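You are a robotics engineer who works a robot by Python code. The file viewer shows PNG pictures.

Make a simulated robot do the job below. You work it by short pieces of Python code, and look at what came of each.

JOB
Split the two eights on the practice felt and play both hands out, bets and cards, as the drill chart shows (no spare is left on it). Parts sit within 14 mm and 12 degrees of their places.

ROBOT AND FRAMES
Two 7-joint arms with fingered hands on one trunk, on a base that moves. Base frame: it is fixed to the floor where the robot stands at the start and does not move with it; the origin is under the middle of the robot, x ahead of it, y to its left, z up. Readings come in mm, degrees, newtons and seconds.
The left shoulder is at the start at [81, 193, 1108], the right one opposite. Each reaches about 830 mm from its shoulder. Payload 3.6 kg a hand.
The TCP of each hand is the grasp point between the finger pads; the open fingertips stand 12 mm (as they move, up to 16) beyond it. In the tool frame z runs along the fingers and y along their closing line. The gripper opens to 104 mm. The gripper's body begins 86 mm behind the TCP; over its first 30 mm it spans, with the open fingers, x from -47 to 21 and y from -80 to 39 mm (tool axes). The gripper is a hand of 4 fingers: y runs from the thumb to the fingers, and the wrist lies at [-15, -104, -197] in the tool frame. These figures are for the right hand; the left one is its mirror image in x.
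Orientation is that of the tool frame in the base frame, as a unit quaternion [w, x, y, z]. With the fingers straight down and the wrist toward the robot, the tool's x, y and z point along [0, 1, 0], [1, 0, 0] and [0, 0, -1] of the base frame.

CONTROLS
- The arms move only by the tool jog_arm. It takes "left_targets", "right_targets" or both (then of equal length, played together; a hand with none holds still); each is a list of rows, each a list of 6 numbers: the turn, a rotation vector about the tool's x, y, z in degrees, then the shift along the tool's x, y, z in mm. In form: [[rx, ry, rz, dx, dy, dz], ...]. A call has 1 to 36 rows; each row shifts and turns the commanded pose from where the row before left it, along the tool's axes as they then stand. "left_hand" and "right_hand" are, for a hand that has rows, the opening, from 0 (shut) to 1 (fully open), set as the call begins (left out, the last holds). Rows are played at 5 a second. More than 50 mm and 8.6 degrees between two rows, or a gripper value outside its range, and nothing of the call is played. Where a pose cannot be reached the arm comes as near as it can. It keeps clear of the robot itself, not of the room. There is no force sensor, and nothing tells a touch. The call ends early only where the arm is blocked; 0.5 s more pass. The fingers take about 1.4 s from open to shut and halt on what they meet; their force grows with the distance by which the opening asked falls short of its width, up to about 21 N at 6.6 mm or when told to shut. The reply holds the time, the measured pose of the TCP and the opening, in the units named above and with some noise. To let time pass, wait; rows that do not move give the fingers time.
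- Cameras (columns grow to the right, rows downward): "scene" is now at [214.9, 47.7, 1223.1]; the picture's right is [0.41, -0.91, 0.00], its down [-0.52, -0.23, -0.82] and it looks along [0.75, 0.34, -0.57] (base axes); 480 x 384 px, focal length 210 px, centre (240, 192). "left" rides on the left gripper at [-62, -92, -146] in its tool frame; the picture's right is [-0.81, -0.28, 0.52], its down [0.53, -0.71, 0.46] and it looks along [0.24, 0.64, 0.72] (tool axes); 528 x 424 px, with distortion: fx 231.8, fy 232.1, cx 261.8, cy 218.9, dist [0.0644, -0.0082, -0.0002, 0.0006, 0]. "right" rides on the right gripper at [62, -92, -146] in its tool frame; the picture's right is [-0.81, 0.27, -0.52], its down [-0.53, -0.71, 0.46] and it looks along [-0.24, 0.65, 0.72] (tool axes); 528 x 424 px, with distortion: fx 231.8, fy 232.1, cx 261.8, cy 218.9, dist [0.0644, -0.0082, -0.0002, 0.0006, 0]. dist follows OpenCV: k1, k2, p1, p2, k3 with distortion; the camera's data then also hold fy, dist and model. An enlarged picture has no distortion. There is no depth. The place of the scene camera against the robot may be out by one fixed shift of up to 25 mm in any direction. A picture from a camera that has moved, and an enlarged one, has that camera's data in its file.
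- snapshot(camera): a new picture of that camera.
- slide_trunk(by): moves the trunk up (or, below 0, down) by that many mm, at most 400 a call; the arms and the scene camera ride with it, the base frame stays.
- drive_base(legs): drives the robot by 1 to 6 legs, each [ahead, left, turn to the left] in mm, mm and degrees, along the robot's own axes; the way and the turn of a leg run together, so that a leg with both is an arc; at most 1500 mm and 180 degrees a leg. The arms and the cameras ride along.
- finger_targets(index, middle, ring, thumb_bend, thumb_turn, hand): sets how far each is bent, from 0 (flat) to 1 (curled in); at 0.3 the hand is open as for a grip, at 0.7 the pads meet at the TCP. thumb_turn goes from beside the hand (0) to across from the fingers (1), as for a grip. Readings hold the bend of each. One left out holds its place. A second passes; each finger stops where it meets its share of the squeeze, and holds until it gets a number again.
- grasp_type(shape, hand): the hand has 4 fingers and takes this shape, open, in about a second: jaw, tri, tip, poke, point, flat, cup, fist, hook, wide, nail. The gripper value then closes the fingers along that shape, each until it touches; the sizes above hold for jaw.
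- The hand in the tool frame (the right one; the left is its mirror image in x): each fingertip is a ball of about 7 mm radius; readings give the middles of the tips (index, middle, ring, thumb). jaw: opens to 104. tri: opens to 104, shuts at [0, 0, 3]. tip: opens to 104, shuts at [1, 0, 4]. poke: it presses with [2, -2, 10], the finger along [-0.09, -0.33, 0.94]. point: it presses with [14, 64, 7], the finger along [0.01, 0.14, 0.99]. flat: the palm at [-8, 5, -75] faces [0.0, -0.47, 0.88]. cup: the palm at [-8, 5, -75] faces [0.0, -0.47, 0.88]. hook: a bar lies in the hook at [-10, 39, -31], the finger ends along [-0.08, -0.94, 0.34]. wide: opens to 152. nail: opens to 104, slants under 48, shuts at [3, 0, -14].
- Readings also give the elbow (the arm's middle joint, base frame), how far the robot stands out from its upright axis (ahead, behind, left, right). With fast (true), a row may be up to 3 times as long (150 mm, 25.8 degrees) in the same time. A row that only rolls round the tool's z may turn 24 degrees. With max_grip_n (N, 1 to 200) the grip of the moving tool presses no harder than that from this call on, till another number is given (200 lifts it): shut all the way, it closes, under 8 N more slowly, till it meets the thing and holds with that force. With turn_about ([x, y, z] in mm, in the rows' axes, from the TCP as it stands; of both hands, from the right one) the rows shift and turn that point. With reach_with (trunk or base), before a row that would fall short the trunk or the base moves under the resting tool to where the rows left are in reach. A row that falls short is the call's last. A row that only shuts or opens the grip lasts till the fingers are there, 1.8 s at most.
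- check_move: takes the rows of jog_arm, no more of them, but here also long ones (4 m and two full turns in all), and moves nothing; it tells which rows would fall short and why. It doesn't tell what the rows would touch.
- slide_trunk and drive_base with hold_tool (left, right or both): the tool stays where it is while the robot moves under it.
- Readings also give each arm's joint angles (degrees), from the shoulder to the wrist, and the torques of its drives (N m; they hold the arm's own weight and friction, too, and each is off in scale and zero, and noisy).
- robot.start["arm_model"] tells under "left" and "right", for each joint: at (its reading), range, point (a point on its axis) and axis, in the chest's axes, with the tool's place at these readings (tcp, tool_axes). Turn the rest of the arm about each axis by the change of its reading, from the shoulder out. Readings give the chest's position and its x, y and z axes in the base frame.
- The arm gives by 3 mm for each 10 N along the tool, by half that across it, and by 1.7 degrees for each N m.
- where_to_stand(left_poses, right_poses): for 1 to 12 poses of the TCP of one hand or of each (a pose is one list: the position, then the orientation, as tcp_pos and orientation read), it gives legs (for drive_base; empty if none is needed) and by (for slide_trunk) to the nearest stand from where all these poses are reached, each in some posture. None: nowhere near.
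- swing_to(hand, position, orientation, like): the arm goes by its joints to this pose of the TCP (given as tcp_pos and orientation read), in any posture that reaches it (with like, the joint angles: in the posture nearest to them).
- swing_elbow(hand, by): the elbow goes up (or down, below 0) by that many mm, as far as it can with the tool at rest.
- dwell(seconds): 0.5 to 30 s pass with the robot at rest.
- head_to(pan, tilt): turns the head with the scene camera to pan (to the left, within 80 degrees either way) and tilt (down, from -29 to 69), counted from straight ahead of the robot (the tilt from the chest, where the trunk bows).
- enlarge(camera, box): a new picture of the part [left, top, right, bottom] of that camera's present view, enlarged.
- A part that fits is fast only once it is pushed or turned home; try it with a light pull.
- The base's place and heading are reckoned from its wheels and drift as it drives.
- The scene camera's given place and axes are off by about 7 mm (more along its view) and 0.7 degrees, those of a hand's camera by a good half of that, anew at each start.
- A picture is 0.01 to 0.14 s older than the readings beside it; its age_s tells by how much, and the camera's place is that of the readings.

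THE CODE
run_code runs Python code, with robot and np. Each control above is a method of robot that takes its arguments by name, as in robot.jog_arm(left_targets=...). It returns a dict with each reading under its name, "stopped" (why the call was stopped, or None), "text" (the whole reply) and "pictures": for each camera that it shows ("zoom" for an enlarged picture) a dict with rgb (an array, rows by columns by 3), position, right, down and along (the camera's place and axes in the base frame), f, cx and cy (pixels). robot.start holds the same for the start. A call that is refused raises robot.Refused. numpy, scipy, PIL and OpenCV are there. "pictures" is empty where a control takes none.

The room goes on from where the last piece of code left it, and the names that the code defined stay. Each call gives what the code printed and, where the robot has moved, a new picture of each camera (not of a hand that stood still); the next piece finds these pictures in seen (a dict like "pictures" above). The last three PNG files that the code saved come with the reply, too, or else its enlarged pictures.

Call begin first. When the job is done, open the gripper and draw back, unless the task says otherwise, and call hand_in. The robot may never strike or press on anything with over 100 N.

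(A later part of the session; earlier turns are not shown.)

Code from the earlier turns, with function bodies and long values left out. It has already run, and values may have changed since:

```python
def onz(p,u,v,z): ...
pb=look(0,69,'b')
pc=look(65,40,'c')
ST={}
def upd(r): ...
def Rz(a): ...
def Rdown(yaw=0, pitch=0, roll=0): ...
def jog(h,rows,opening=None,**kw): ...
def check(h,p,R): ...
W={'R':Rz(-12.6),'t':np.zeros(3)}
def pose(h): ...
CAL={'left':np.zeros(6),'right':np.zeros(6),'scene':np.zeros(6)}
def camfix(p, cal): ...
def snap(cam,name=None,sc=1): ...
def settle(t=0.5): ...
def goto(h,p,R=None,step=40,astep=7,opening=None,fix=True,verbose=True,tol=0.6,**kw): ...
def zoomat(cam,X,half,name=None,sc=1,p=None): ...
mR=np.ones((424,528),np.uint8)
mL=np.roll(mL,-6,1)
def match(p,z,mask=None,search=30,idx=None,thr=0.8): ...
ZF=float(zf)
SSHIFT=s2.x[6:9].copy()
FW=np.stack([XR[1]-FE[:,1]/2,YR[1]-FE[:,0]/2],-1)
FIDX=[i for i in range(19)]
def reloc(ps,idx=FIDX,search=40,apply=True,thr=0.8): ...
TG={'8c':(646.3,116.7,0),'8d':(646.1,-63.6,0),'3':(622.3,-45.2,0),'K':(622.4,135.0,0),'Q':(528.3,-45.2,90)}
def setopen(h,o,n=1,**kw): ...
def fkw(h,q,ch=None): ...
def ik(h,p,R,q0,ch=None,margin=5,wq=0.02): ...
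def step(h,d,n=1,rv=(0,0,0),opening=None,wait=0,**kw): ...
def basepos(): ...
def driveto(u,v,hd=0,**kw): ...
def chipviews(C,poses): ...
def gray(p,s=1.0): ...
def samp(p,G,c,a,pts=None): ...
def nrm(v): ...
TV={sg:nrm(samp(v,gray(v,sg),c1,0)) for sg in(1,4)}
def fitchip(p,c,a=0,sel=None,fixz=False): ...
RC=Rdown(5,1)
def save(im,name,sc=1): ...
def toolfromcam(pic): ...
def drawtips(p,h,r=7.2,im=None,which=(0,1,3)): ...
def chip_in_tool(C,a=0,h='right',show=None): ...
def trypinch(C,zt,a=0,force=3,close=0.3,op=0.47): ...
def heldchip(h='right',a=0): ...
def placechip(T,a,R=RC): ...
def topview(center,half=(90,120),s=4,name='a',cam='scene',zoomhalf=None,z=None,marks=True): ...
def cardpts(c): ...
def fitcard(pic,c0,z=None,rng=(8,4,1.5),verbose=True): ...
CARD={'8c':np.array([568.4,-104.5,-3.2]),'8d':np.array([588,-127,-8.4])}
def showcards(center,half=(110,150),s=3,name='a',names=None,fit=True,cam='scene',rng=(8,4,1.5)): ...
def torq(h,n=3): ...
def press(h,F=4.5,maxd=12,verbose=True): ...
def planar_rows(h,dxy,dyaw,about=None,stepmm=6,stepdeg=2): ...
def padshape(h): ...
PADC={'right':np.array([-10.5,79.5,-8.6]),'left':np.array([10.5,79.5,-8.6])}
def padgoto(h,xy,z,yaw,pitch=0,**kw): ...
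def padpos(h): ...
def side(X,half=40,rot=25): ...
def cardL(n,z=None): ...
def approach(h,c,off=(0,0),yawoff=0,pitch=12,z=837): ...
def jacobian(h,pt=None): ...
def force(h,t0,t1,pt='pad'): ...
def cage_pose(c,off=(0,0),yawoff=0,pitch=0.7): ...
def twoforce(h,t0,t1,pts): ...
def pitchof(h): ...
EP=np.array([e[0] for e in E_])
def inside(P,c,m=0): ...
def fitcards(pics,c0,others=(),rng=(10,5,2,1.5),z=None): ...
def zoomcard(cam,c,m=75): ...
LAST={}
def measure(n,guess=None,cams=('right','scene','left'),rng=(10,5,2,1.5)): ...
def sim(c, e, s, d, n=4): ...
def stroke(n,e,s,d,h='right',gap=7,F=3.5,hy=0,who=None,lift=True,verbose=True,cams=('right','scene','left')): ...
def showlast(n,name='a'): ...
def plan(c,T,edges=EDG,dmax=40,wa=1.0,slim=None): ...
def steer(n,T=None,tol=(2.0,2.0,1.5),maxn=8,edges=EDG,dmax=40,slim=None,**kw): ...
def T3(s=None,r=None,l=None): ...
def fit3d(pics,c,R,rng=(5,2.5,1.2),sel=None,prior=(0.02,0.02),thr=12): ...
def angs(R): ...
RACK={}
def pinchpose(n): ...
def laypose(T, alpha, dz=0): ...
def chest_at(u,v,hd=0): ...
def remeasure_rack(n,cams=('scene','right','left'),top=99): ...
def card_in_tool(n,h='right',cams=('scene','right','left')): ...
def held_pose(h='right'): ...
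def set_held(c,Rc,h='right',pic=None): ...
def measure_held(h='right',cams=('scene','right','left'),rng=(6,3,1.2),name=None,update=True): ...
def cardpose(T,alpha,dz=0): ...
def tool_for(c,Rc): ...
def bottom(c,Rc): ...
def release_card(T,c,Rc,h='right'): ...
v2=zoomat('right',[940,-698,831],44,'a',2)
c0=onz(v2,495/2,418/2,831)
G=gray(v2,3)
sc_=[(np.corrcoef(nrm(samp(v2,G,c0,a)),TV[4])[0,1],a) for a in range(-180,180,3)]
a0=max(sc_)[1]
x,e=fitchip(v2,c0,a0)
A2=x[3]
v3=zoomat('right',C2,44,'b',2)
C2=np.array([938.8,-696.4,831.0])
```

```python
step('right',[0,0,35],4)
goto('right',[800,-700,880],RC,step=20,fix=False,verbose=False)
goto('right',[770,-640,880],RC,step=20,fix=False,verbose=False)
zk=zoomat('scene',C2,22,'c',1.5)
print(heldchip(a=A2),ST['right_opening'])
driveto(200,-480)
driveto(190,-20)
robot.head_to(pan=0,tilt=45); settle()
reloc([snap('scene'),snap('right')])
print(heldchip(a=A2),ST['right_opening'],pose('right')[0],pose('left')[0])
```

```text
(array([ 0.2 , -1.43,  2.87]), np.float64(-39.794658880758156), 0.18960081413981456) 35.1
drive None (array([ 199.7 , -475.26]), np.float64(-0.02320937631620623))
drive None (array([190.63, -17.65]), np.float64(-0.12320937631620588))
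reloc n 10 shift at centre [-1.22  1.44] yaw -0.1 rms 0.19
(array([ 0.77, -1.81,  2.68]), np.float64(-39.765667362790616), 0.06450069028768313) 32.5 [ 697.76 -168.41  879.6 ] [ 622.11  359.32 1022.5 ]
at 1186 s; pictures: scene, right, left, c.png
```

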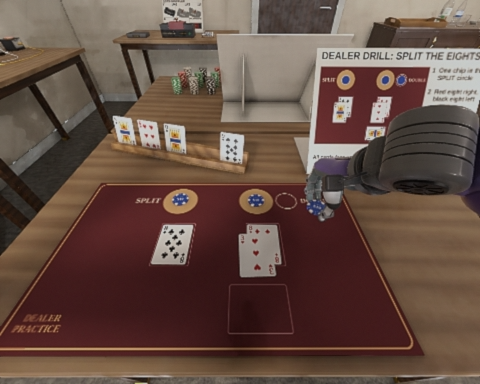

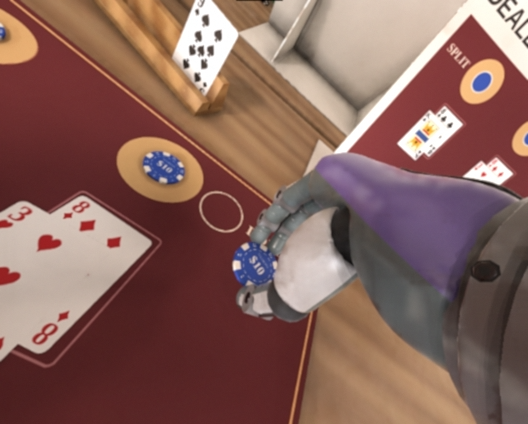

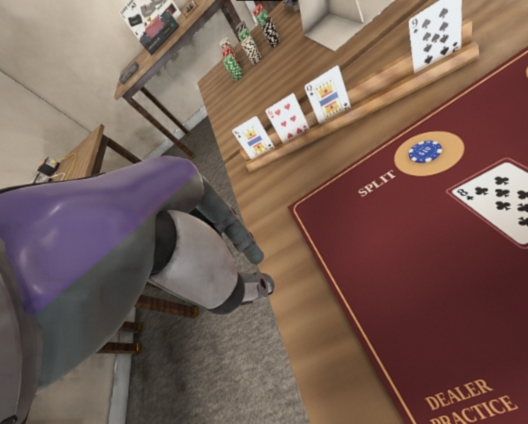

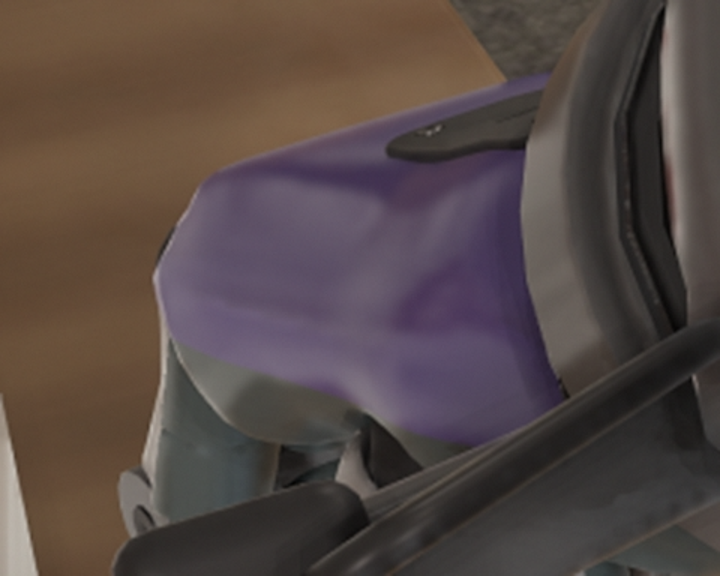

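```python
placechip((761.2,-125.1),A2,R=Rdown(22,1))
goto('right',[690,-220,910],Rdown(5,0),fix=False,verbose=False)
im,zz=topview((700,-20),(120,200),3,z=ZF+3.3)
x,e=fitchip(zz,np.array([761.6,-125.1,ZF+3.3]),A2+17,fixz=True); print(x,e)
zk=zoomat('scene',C2,25,'b',1.5) if robot.head_to(pan=-45,tilt=25) and settle() else None
```

```text
held [ 0.76 -1.81  2.68] 0.06442534895467894
right at [ 763.36 -126.6   871.6 ] err [ 0.2  -1.46  1.6 ] 0.61 joints [115.0, 46.3, -88.4, 107.1, -122.7, 59.4, -133.3]
right at [ 763.96 -124.07  839.7 ] err [ 0.8   1.07 -1.3 ] 0.72 joints [111.7, 45.6, -89.6, 105.7, -125.3, 56.5, -133.5]
[ 762.32 -125.32  836.5 ] [[8.4, 22.8, 3.6], [-8.1, 22.4, 4.3], [-24.1, -5.2, -59.3], [0.4, -26.4, 3.6]]
[ 761.75 -124.9   827.74  -20.37] 0.3141381583141635
at 1199 s; pictures: scene, right, a.png, b.png
```

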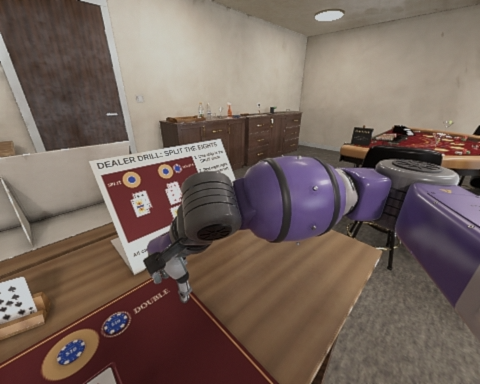

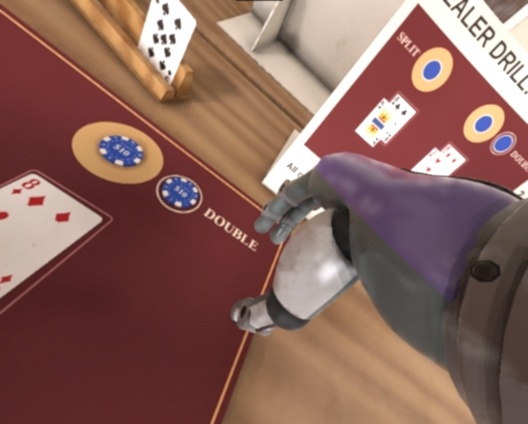

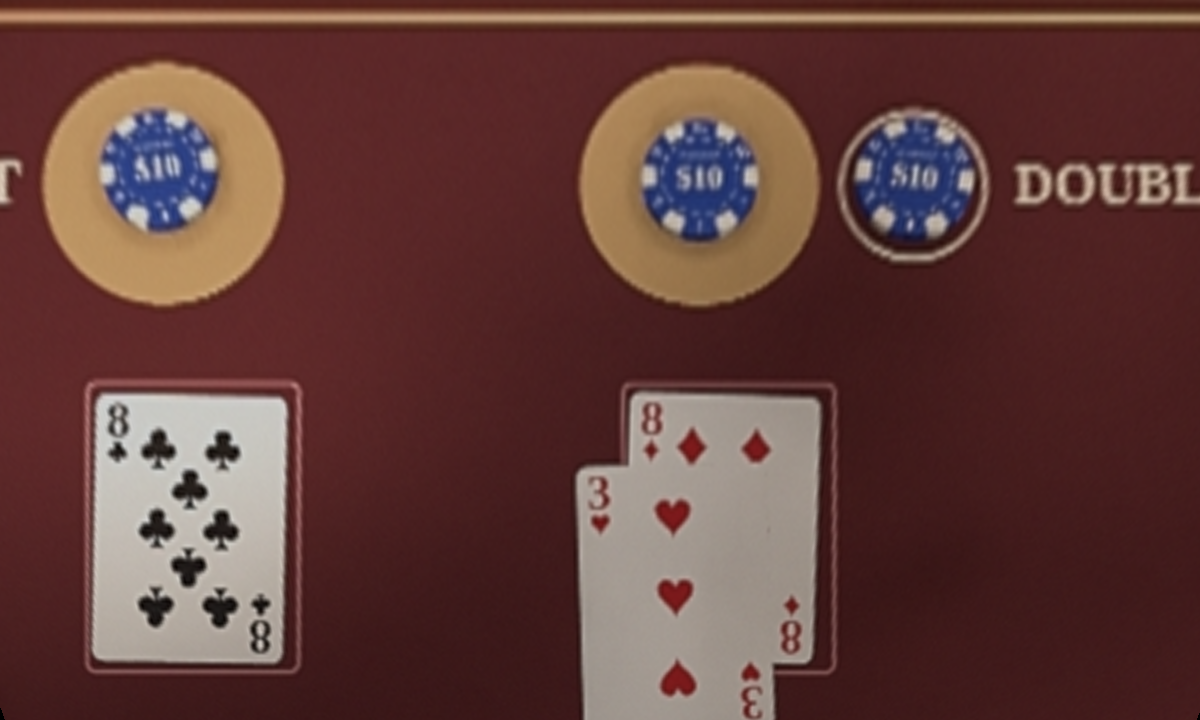

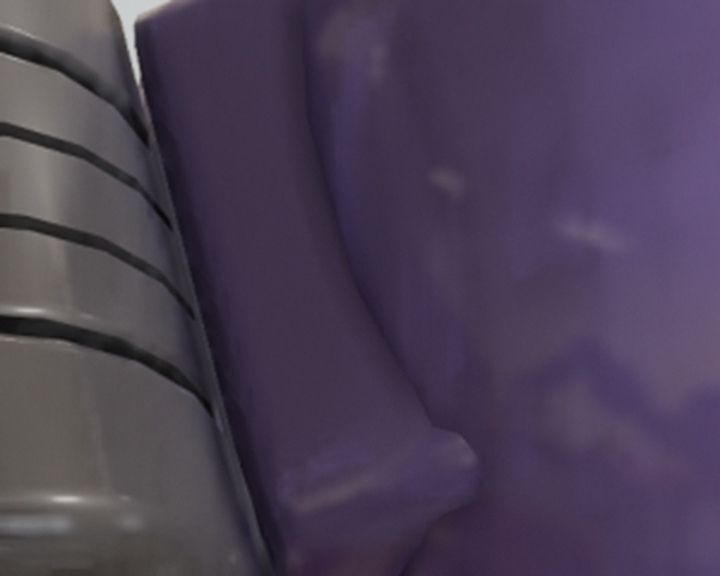

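```python
w0=lambda X:Rz(-12.6)@X
print('left leg',w0(onz(pb,303/2,465/2,0)),w0(onz(pc,498/2,630/2,0)),'right leg',w0(onz(pb,675/2,387/2,0)))
print('bench feet',w0(onz(pc,490/2,360/2,0)),w0(onz(pc,430/2,316/2,0)),w0(onz(pc,648/2,288/2,0)))
q0=np.array([126.0,23.9,-91.9,59.3,-106.0,76.1,-126.6])
for nm,bases in [('Q',[(250,150,20),(240,150,25)]),('K',[(270,150,35),(275,170,38),(280,140,45)])]:
    p,R=pinchpose(nm)
    for b in bases:
        ch=chest_at(*b)
        for up in (0,75):
            q,ep,ea=ik('right',p-R[:,2]*up,R,q0,ch); print(nm,b,up,q.round(0),round(ep,1),round(ea,1),'elbow',fkw('right',q,ch)[2][3].round(0))
```

```text
left leg [486.71 393.45   0.  ] [475.92 376.51   0.  ] right leg [ 479.12 -700.13    0.  ]
bench feet [1202.72 1317.97    0.  ] [1193.55 1839.08    0.  ] [2434.1  1300.84    0.  ]
Q (250, 150, 20) 0 [ 126.   32.  -94.   65. -110.   81. -109.] 0.0 0.0 elbow [ 703.  -41. 1123.]
Q (250, 150, 20) 75 [ 132.   28.  -92.   56. -106.   86. -117.] 0.0 0.0 elbow [ 701.  -25. 1157.]
Q (240, 150, 25) 0 [ 126.   39.  -94.   68. -110.   81. -109.] 0.0 0.0 elbow [ 704.  -42. 1123.]
Q (240, 150, 25) 75 [ 133.   36.  -92.   59. -107.   86. -117.] 0.0 0.0 elbow [ 702.  -26. 1155.]
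K (270, 150, 35) 0 [ 125.   24.  -94.   42. -109.   81. -110.] 0.0 0.0 elbow [ 748.  123. 1121.]
K (270, 150, 35) 75 [ 131.   17.  -93.   25. -107.   85. -122.] 0.0 0.0 elbow [ 732.  157. 1155.]
K (275, 170, 38) 0 [ 126.   36.  -95.   56. -110.   83. -105.] 0.0 0.0 elbow [ 768.  106. 1122.]
K (275, 170, 38) 75 [ 132.   32.  -94.   46. -108.   88. -113.] 0.0 0.0 elbow [ 762.  124. 1156.]
K (280, 140, 45) 0 [ 126.   44.  -95.   61. -111.   85. -101.] 0.0 0.0 elbow [ 785.   93. 1122.]
K (280, 140, 45) 75 [ 133.   41.  -94.   52. -109.   90. -109.] 0.0 0.0 elbow [ 780.  108. 1154.]
at 1199 s; pictures: none, as the robot has not moved
```

```python
goto('right',[680,-200,1010],Rdown(-10,-5),fix=False,verbose=False)
setopen('right',0.3)
driveto(190,150)
driveto(243,150,22)
robot.head_to(pan=-22,tilt=38); settle()
reloc([snap('scene'),snap('right')])
print(pose('right')[0],pose('left')[0],ST['left_joint angles'])
print(check('left',[690,480,1010],Rdown(-25,0)).split('\n')[0])
goto('left',[690,480,1010],Rdown(-25,0),fix=False)
```

```text
drive None (array([192.3 , 148.17]), np.float64(-0.3203893823493811))
drive None (array([234.29, 157.54]), np.float64(21.87961061765062))
reloc n 8 shift at centre [2.1  0.24] yaw 0.33 rms 1.38
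[ 762.07  176.08 1009.1 ] [ 495.52  668.49 1022.1 ] [18.3, 82.1, 41.8, 123.6, 80.9, -84.9, 28.5]
every row is in reach
left at [ 686.22  482.57 1008.2 ] err [-3.78  2.57 -1.8 ] 0.23 joints [-16.6, 132.5, 51.7, 105.4, 115.8, -41.6, -1.8]
at 1210 s; pictures: scene, right, left
```

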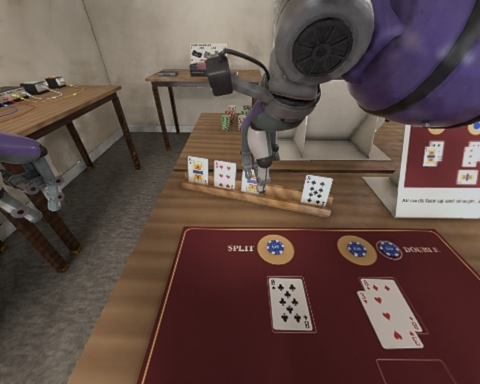

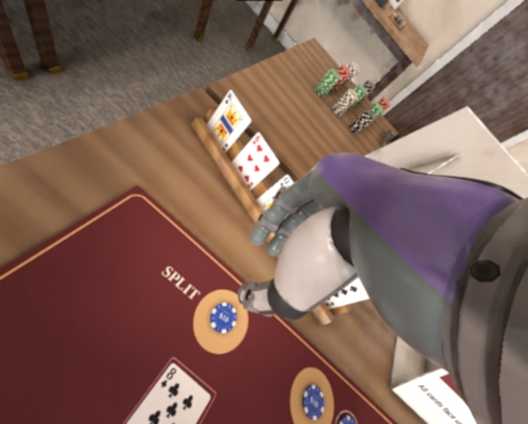

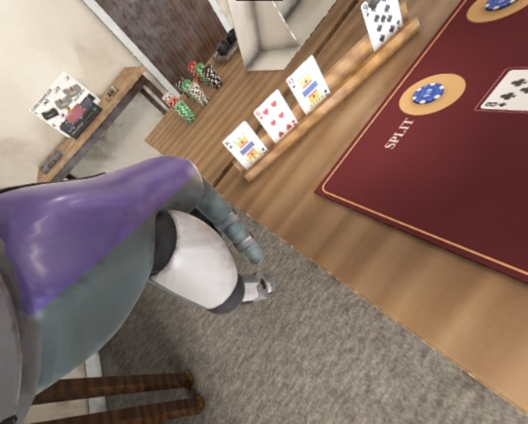

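```python
FIDX[:]=[7,8,9,12,13,14,15,16,17,18]
goto('right',[800,60,1000],Rdown(-10,-8),fix=False,verbose=False)
def offs(cam,idx=FIDX):
    p=snap(cam); mk={'right':mR,'left':mL}.get(cam)
    print(cam,[(i,(FW[i]-onz(p,uv[0],uv[1],ZF)[:2]).round(1).tolist()) for i,uv,s in match(p,ZF,mk,30,idx,0.8)])
for k in('scene','right','left'): offs(k)
```

```text
scene [(7, [0.1, 0.1]), (12, [1.4, 0.0]), (13, [-0.2, -0.2]), (17, [0.1, -0.1]), (18, [0.4, -0.4])]
right [(12, [-0.7, 3.0]), (13, [-0.7, 3.1])]
left [(12, [-0.8, 3.1]), (17, [-0.6, 3.0])]
at 1212 s; pictures: scene, right
```

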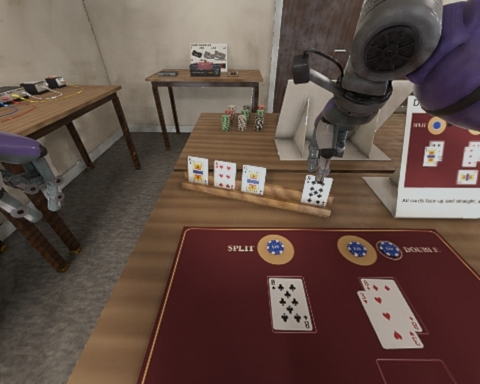

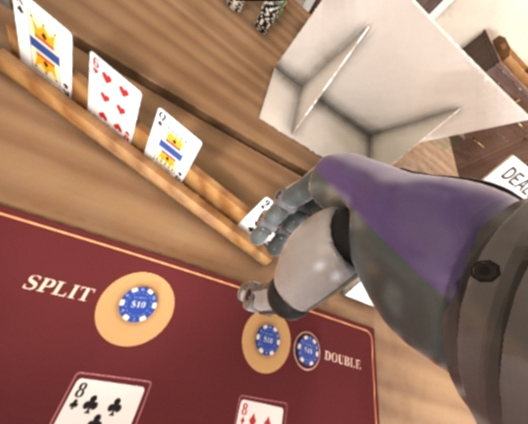

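```python
def towork(p,cam):
    q=dict(p); q['cam']=cam
    q['position']=W['R']@np.array(p['position'],float)+W['t']
    for k in('right','down','along'): q[k]=W['R']@np.array(p[k],float)
    raw=q
    q=camfix(q,CAL[cam]); q['raw']=raw
    if cam=='scene': q['position']=q['position']+SSHIFT
    return q
reloc([snap('scene'),snap('right'),snap('left')])
def to_pinch(n):
    remeasure_rack(n)
    p,R=pinchpose(n); print(check('right',p-R[:,2]*60,R).split('\n')[0])
    goto('right',p-R[:,2]*55+[-25,0,5],R,step=25,fix=False,verbose=False)
    goto('right',p-R[:,2]*45,R,step=15,fix=False)
    remeasure_rack(n); p,R=pinchpose(n)
    goto('right',p-R[:,2]*15,R,step=8,fix=False)
    tgt=np.array([0,-1.0,3.5])
    for i in range(4):
        d,cnt,e=card_in_tool(n); print(d,cnt,round(e,2))
        if (abs(d-tgt)<[1.5,0.9,1.3]).all(): break
        jog('right',[[0,0,0]+[float(v) for v in (d-tgt)*[0.7,0.7,0.9]/3]]*3); settle()
    save(np.hstack([zoomat('left',p,45)['rgb'],zoomat('right',p,80)['rgb']]),'a',1.4)
to_pinch('Q')
```

```text
reloc n 9 shift at centre [-0.68  3.12] yaw -0.03 rms 0.29
Q [954.51 171.13 872.22] {'lean': 14.2, 'yaw': -16.0, 'roll': 0.1} [94, 94, 94] 0.18
every row is in reach
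right at [973.4  165.92 948.2 ] err [ 1.61 -0.19 -1.9 ] 0.33 joints [125.1, 34.0, -83.6, 60.0, -114.4, 86.8, -116.7]
Q [954.33 171.22 872.43] {'lean': 13.3, 'yaw': -16.5, 'roll': -0.1} [94, 62, 94] 0.09
right at [963.83 170.7  923.9 ] err [-1.28  2.56  2.79] 0.55 joints [122.7, 35.4, -83.9, 63.7, -114.8, 85.5, -113.7]
[-2.05  2.67 21.14] [86, 58, 86] 0.11
[-0.38 -0.9   2.83] [80, 53, 81] 0.15
at 1219 s; pictures: scene, right, a.png
```

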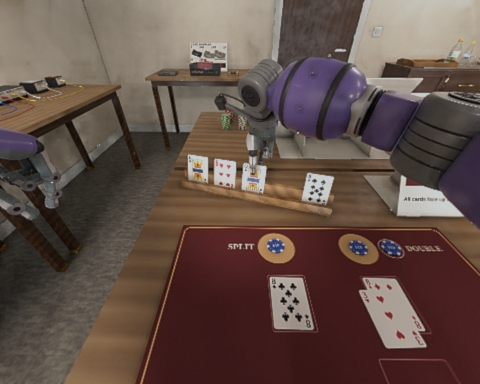

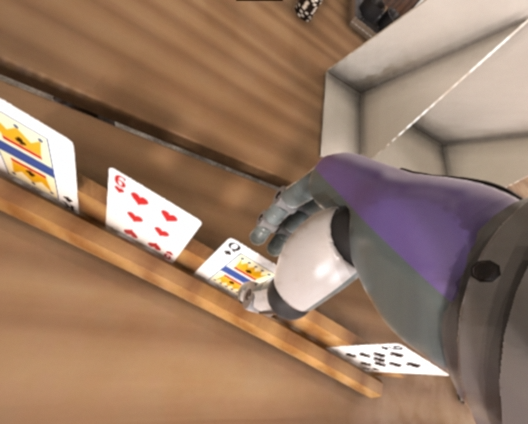

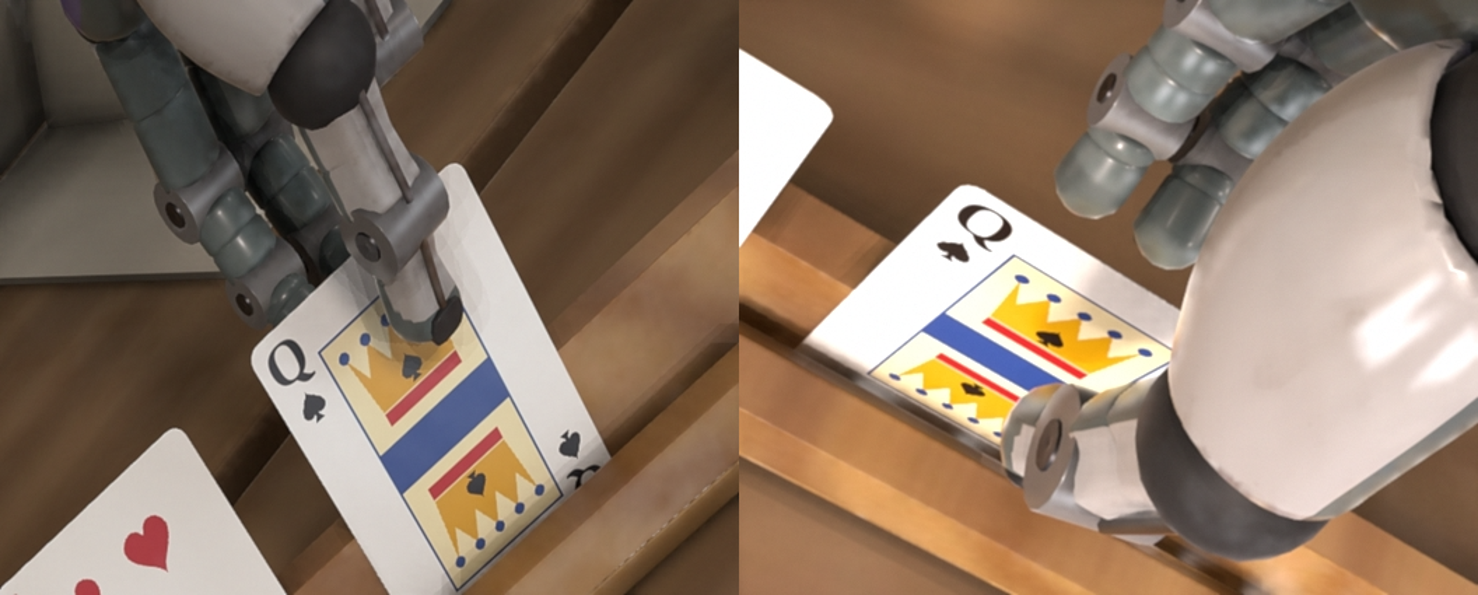

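```python
def pinch_pull(n):
    setopen('right',0.1); settle()
    setopen('right',0.0,max_grip_n=3); settle(1.0)
    print(ST['right_opening'],ST['right_fingertips'])
    c,Rc=RACK[n]; pics=[zoomat(k,c,45 if k=='scene' else 70) for k in ('scene','right','left')]
    c,Rc,cnt,e=fit3d(pics,c,Rc,sel=(EP[:,0]>-25)); print(c,angs(Rc),cnt,e)
    set_held(c,Rc)
    jog('right',[[0,0,0,0,0,-3]]*5); settle()
    measure_held()
    jog('right',[[0,0,0,0,0,-6]]*7); settle()
    measure_held(name='a')
pinch_pull('Q')
```

```text
0.0 [[9.1, 3.1, 4.2], [-7.6, 2.1, 3.9], [-25.0, -6.1, -59.7], [-0.3, -9.3, 3.2]]
[953.16 171.91 872.96] {'lean': 10.8, 'yaw': -17.9, 'roll': -0.3} [82, 64, 82] 0.16071145512232476
held: centre [953.95 170.92 887.89] {'lean': 16.6, 'yaw': -21.7, 'roll': -1.4} in tool [-0.3  -4.27 34.22] rot [ 4.04 -0.27  6.01] [126, 81, 122] 0.21
held: centre [963.47 168.15 928.74] {'lean': 17.2, 'yaw': -21.3, 'roll': -2.9} in tool [-0.92 -5.65 35.16] rot [ 4.69 -1.74  6.03] [126, 108, 122] 0.1
at 1228 s; pictures: scene, right, a.png
```

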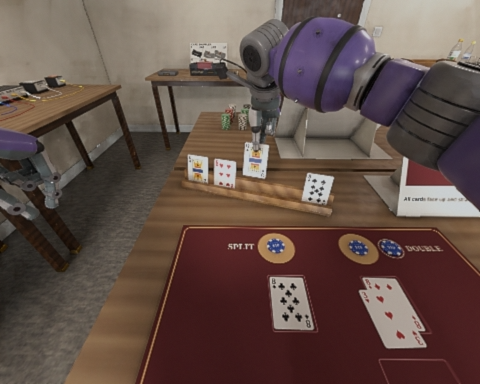

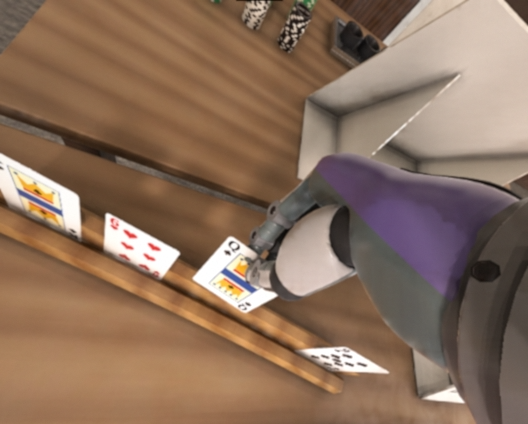

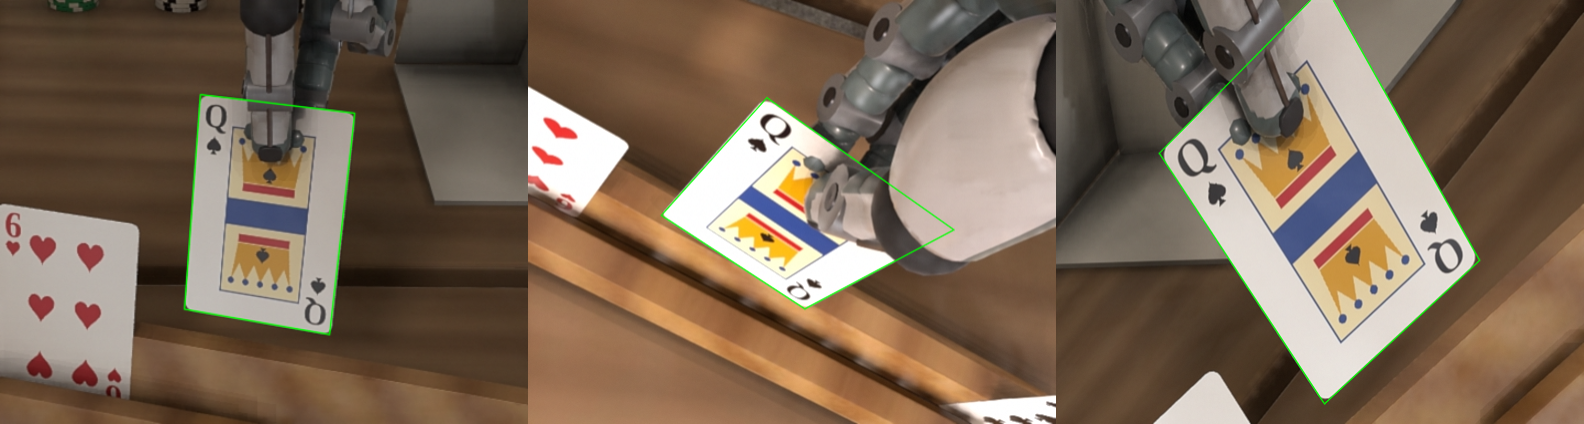

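```python
jog('right',[[0,0,0,0,0,-10]]*2)
goto('right',[790,130,990],Rdown(-20,-18),step=20,fix=False,verbose=False)
goto('left',[600,560,1010],Rdown(-10,0),fix=False,verbose=False)
driveto(60,130,0)
robot.head_to(pan=-15,tilt=52); settle()
reloc([snap('scene'),snap('left')])
print(pose('right')[0],ST['right_joint angles'])
TG['Q']=(528.3,-45.2,-90)
TQ=np.array([526.5,-54,-90.])
p,R=tool_for(*cardpose(TQ,45,50)); print(check('right',p,R))
goto('left',[560,270,940],Rdown(-65,5),fix=False)
goto('right',p,R,step=15,astep=3,fix=False)
measure_held(name='a')
```

```text
drive None (array([ 63.11, 162.33]), np.float64(0.4851720740590082))
reloc n 11 shift at centre [-0.85 -2.15] yaw -0.37 rms 0.38
[562.24 -71.16 989.3 ] [127.1, 55.0, -77.0, 109.5, -101.4, 107.0, -87.6]
every row is in reach
right fingertips at the last pose, as now bent (base frame): [[525.0, 53.0, 924.0], [508.0, 48.0, 922.0], [497.0, 10.0, 976.0], [514.0, 58.0, 932.0]]
left at [560.19 270.6  941.2 ] err [0.19 0.6  1.2 ] 0.18 joints [-25.8, 127.9, 53.4, 112.7, 119.5, -33.3, -22.4]
right at [526.   -67.06 928.9 ] err [-0.79  0.94 -0.18] 0.29 joints [117.8, 69.0, -77.3, 117.0, -89.1, 92.1, -45.9]
held: centre [526.28 -40.6  905.53] {'lean': 46.2, 'yaw': -86.4, 'roll': 2.8} in tool [-0.45 -5.58 34.6 ] rot [ 5.95 -1.96  1.78] [23, 101, 54] 0.08
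at 1243 s; pictures: scene, right, left, a.png
```

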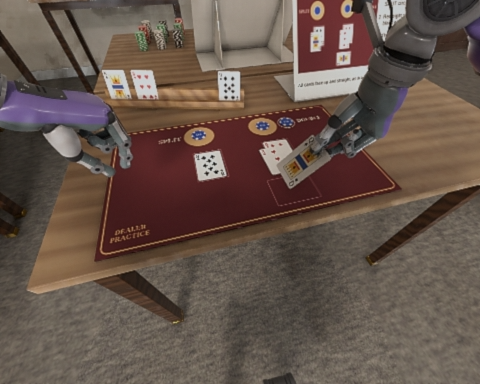

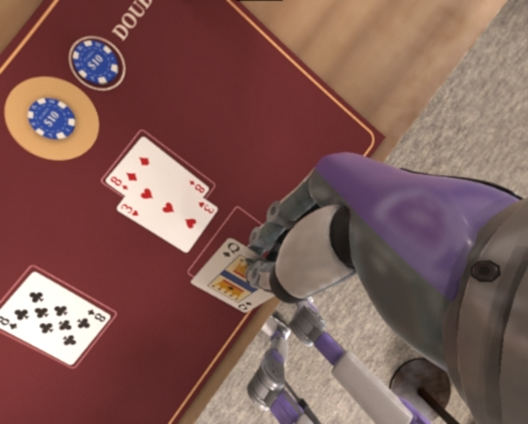

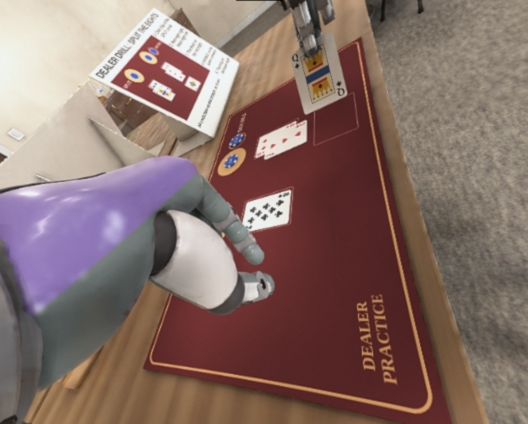

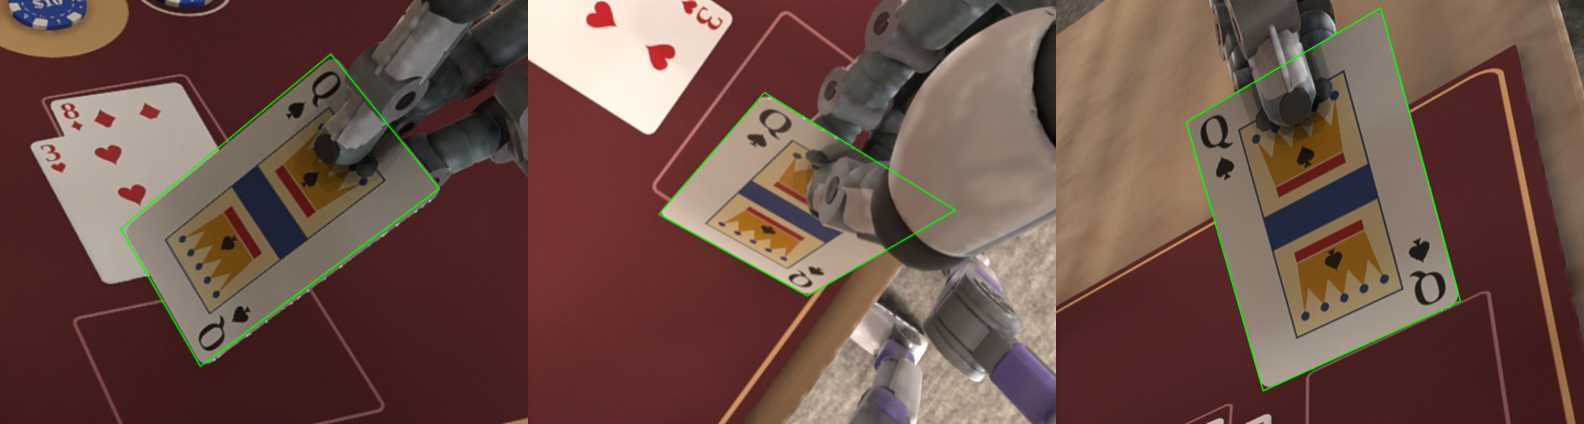

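```python
p,R=tool_for(*cardpose(TQ,30,22)); print(check('right',p,R).split('\n')[0])
goto('right',p,R,step=10,astep=3,fix=False)
c,Rc=measure_held()
p,R=tool_for(*cardpose(TQ,30,7))
goto('right',p,R,step=5,astep=2,fix=False)
c,Rc=measure_held(name='b'); print(bottom(c,Rc),pitchof('right'))
zb=min(q[2] for q in bottom(c,Rc))
if abs(zb-ZF-7)<3.5 and abs(bottom(c,Rc)[0][2]-bottom(c,Rc)[1][2])<2.5:
    release_card(TQ,c,Rc)
    CARD['Q']=np.array([528,-45,-90.])
    print(measure('Q'),LAST['cnt']); showlast('Q','c')
```

```text
every row is in reach
right at [526.55 -77.27 884.9 ] err [0.67 2.06 0.44] 0.52 joints [108.5, 74.4, -77.8, 110.9, -81.8, 78.3, -54.8]
held: centre [527.87 -45.92 868.91] {'lean': 59.7, 'yaw': -90.3, 'roll': 0.2} in tool [-0.2  -6.02 34.75] rot [ 6.15 -1.83  1.76] [34, 104, 122] 0.1
right at [524.95 -81.41 867.9 ] err [-0.76 -1.75 -1.38] 0.4 joints [111.8, 75.3, -84.0, 110.6, -81.1, 75.1, -56.8]
held: centre [524.81 -48.89 853.65] {'lean': 60.1, 'yaw': -90.2, 'roll': -0.3} in tool [-0.65 -6.8  34.75] rot [ 5.89 -1.76  2.16] [54, 105, 106] 0.25
[array([556.56, -10.43, 831.37]), array([493.06, -10.26, 831.66])] -54.164510306409724
held: centre [526.58 -50.35 846.88] {'lean': 60.8, 'yaw': -89.4, 'roll': 0.3} in tool [-0.98 -7.38 34.11] rot [ 6.5  -2.01  1.23] [83, 103, 122] 0.33
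[array([558.02, -11.2 , 825.37]), array([494.52, -11.88, 825.06])]
opened [527.49 -82.83 860.5 ] [[536.13 -87.78 847.01]
 [519.88 -87.86 845.36]]
lowered [526.32 -82.14 853.4 ] [[534.93 -87.13 839.9 ]
 [518.68 -87.19 838.27]]
[525.25 -43.98 -91.63] [69, 138, 138]
at 1260 s; pictures: scene, right, b.png, a.png, c.png
```

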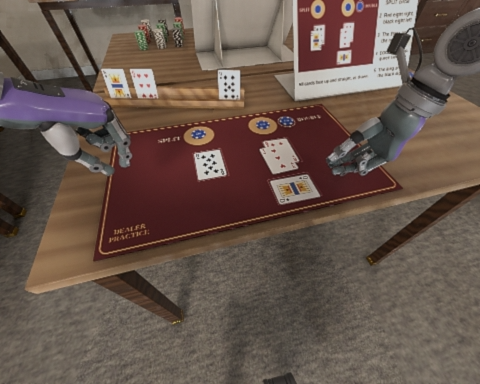

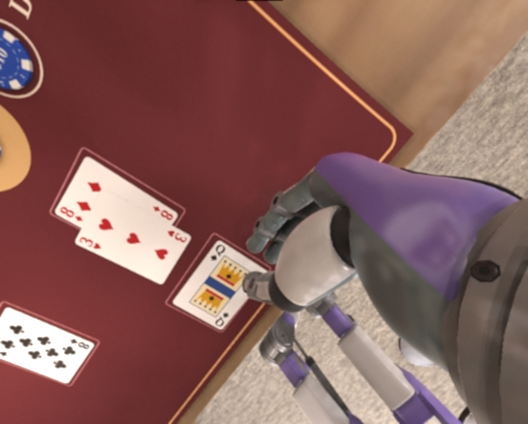

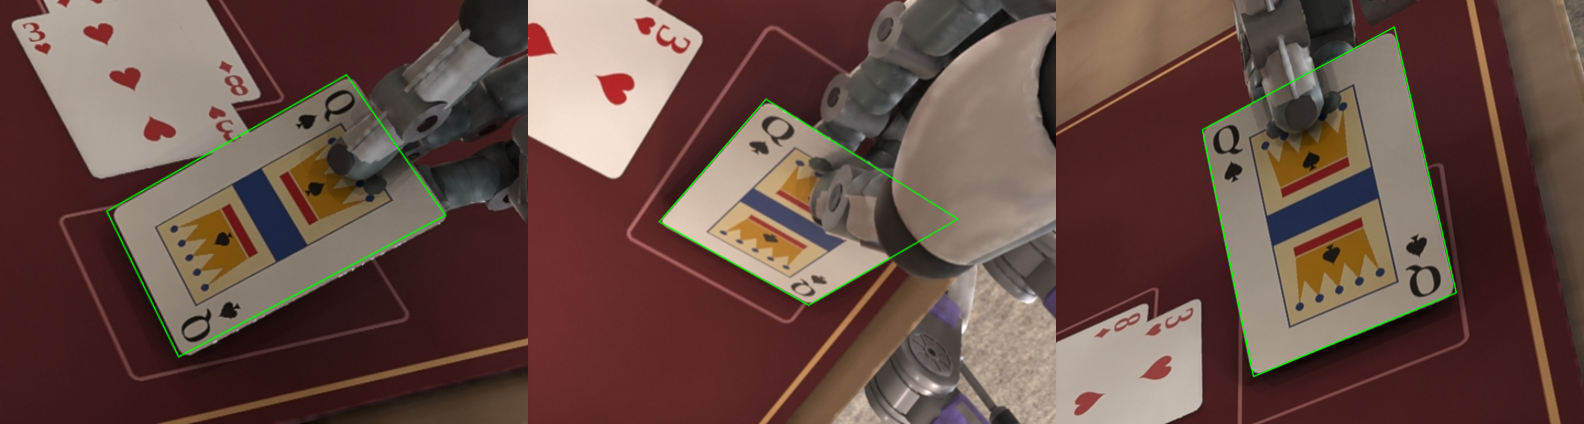

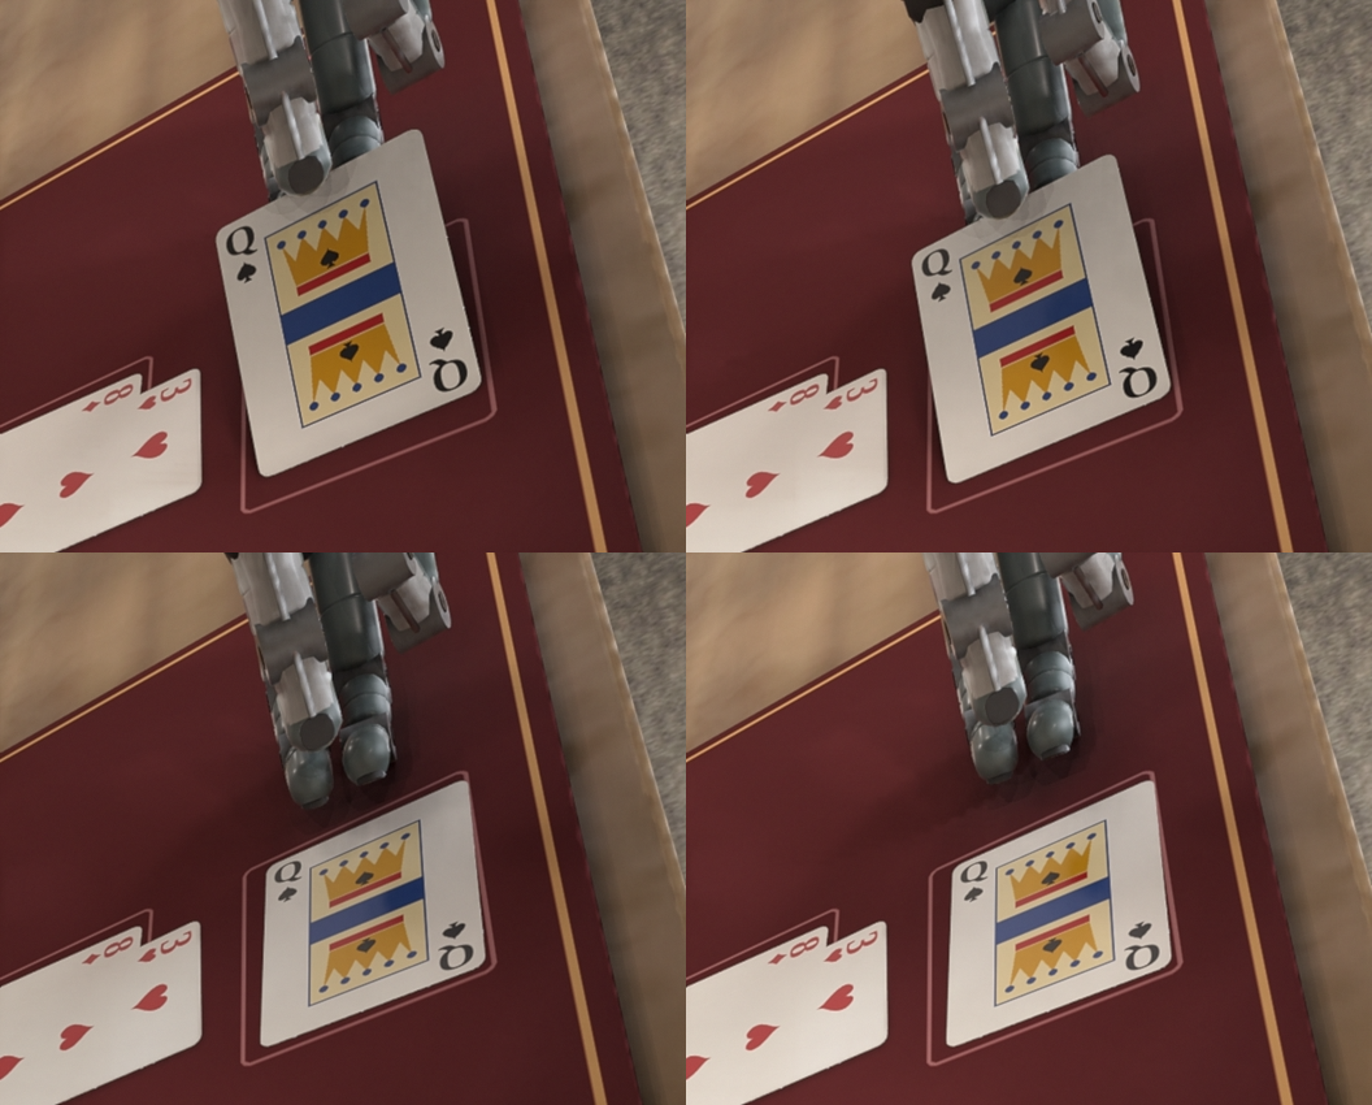

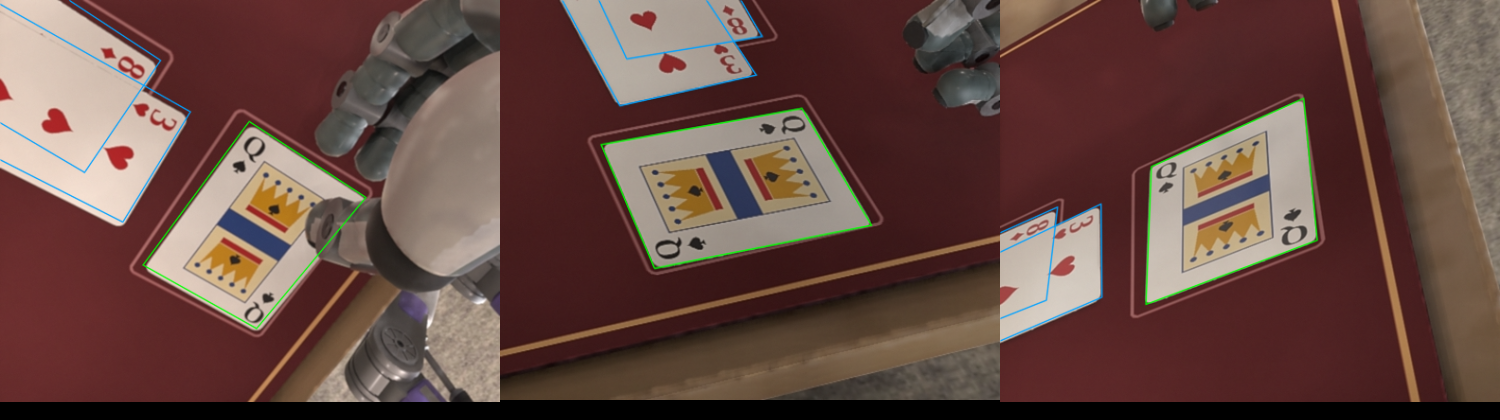

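```python
step('right',[0,0,50],3)
goto('right',[600,-140,930],Rdown(-30,-15),fix=False,verbose=False)
goto('right',[580,-170,920],Rdown(0,-5),fix=False)
upd(robot.grasp_type(shape='tip',hand='right')); setopen('right',0.4,max_grip_n=200)
goto('left',[620,350,980],Rdown(-45,0),fix=False,verbose=False)
driveto(-20,140)
robot.head_to(pan=-12,tilt=48); settle()
FIDX[:]=[12,13,14,15,16,17,18]
reloc([snap('scene'),snap('right'),snap('left')])
print(measure('Q')-TG['Q'],LAST['cnt'])
d=TG['Q'][0]-CARD['Q'][0]
stroke('Q',(0,1),-15,d+0.5,F=3,hy=90)
step('right',[0,0,25],2)
goto('right',[520,-220,900],Rdown(0,-5),fix=False,verbose=False)
print(measure('Q')-TG['Q'],LAST['cnt'])
zz=showcards((630,30),half=(180,200),name='a')
```

```text
right at [ 581.12 -170.63  917.8 ] err [ 1.12 -0.63 -2.2 ] 0.15 joints [116.7, 76.8, -81.0, 111.7, -108.9, 67.9, -142.1]
drive None (array([-20.05, 141.09]), np.float64(-0.18360772442075124))
reloc n 6 shift at centre [-0.9   0.25] yaw -0.06 rms 0.5
[-3.59  0.6  -1.74] [82, 138, 138]
Q (0, 1) s -15.0/-15.1 d 4.1/4.0 F -3.1 -> [529.49 -44.31 -90.54] pred [528.29 -44.67 -90.31] reach 0.4 [105, 116, 129]
[ 1.2   0.49 -0.46] [54, 138, 138]
at 1296 s; pictures: scene, right, left, a.png
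```

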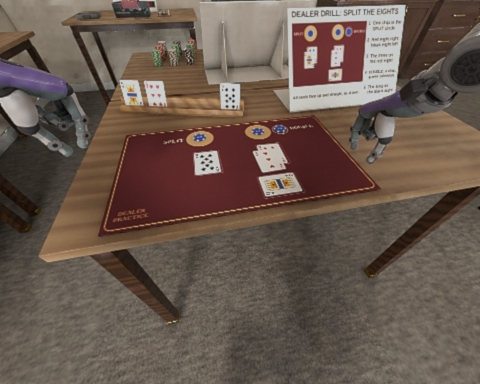

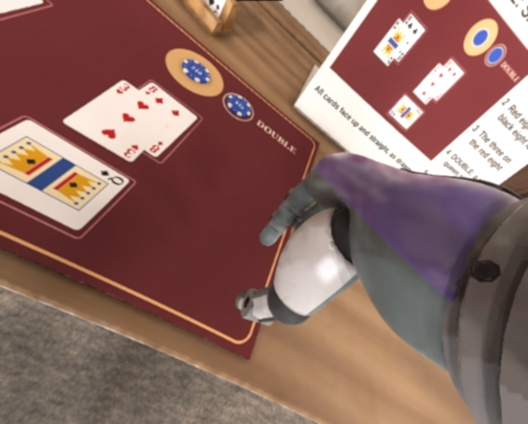

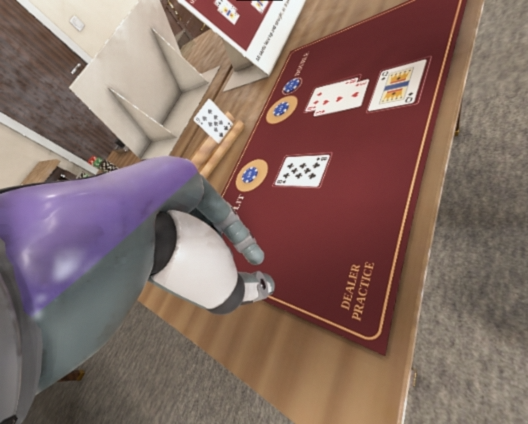

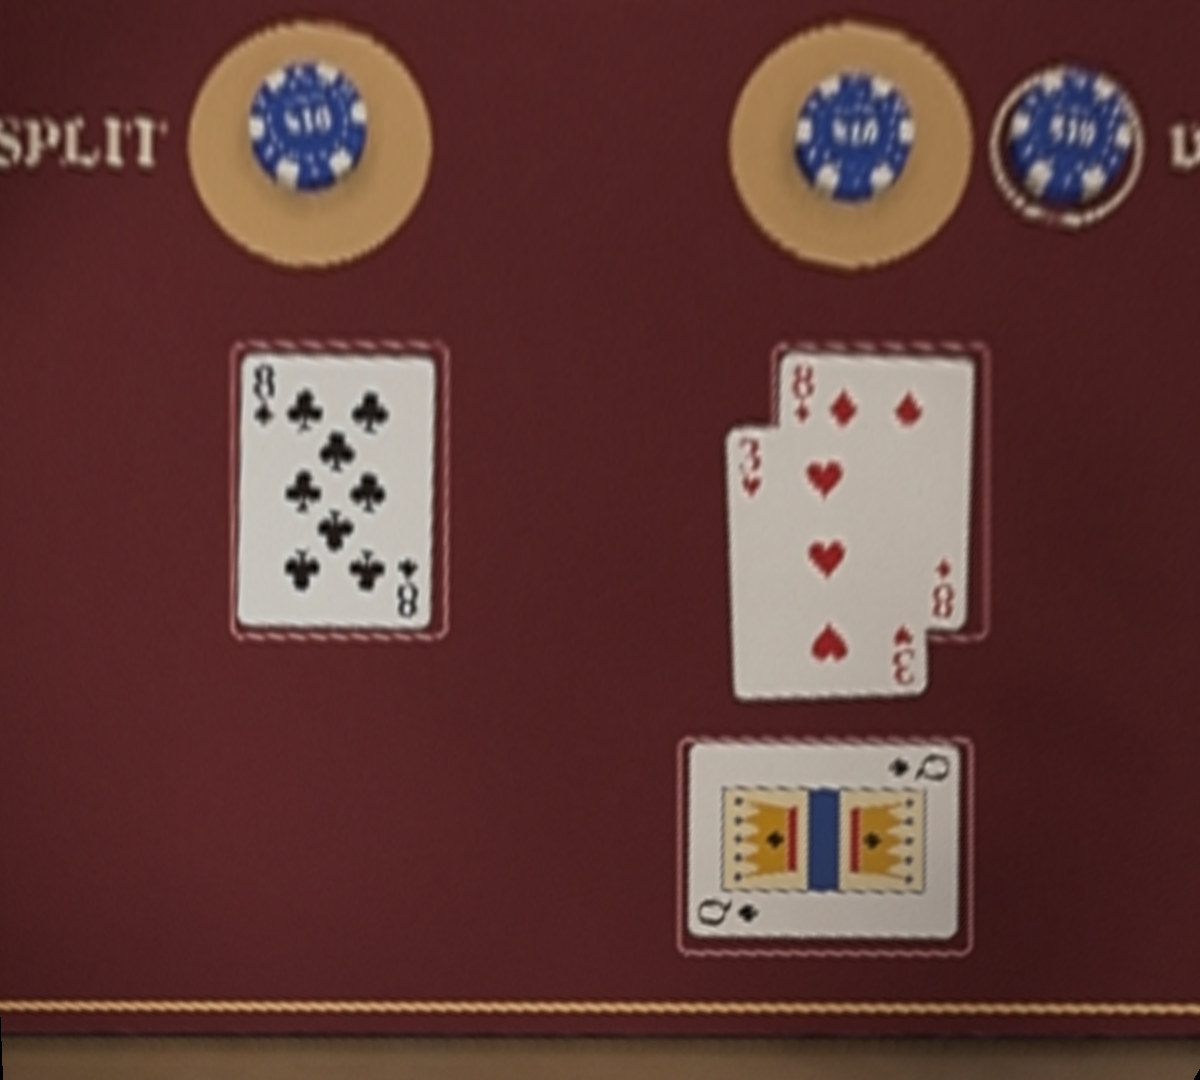

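```python
goto('right',[470,-150,1020],Rdown(-15,-5),fix=False,verbose=False)
goto('left',[470,400,1020],Rdown(-30,0),fix=False,verbose=False)
upd(robot.grasp_type(shape='tri',hand='right')); PADC['right']=np.zeros(3); setopen('right',0.3)
driveto(170,130,42)
robot.head_to(pan=-35,tilt=45); settle()
reloc([snap('scene')])
print(basepos())
driveto(272,138,42)
robot.head_to(pan=-32,tilt=38); settle()
reloc([snap('scene'),snap('right')])
print(basepos(),pose('right')[0],pose('left')[0],ST['left_joint angles'])
print(check('left',[680,560,1010],Rdown(-10,0)).split('\n')[0])
p,R=pinchpose('K'); print(check('right',p-R[:,2]*60,R))
```

```text
drive None (array([149.78, 194.14]), np.float64(41.55830844239691))
reloc n 4 shift at centre [0.94 2.69] yaw 0.27 rms 0.12
(array([151.41, 194.7 ]), np.float64(41.82522534349156))
drive None (array([276.09, 141.59]), np.float64(42.42522534349156))
reloc n 4 shift at centre [ 1.5 -0.8] yaw -0.01 rms 0.28
(array([277.86, 140.82]), np.float64(42.414219624119205)) [ 835.22  252.01 1020.5 ] [ 465.1   661.64 1021.6 ] [4.9, 110.8, 38.6, 115.7, 105.2, -53.7, 9.1]
every row is in reach
every row is in reach
right fingertips at the last pose, as now bent (base frame): [[926.0, 554.0, 957.0], [925.0, 536.0, 957.0], [907.0, 521.0, 1022.0], [880.0, 547.0, 968.0]]
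at 1310 s; pictures: scene, right, left
```

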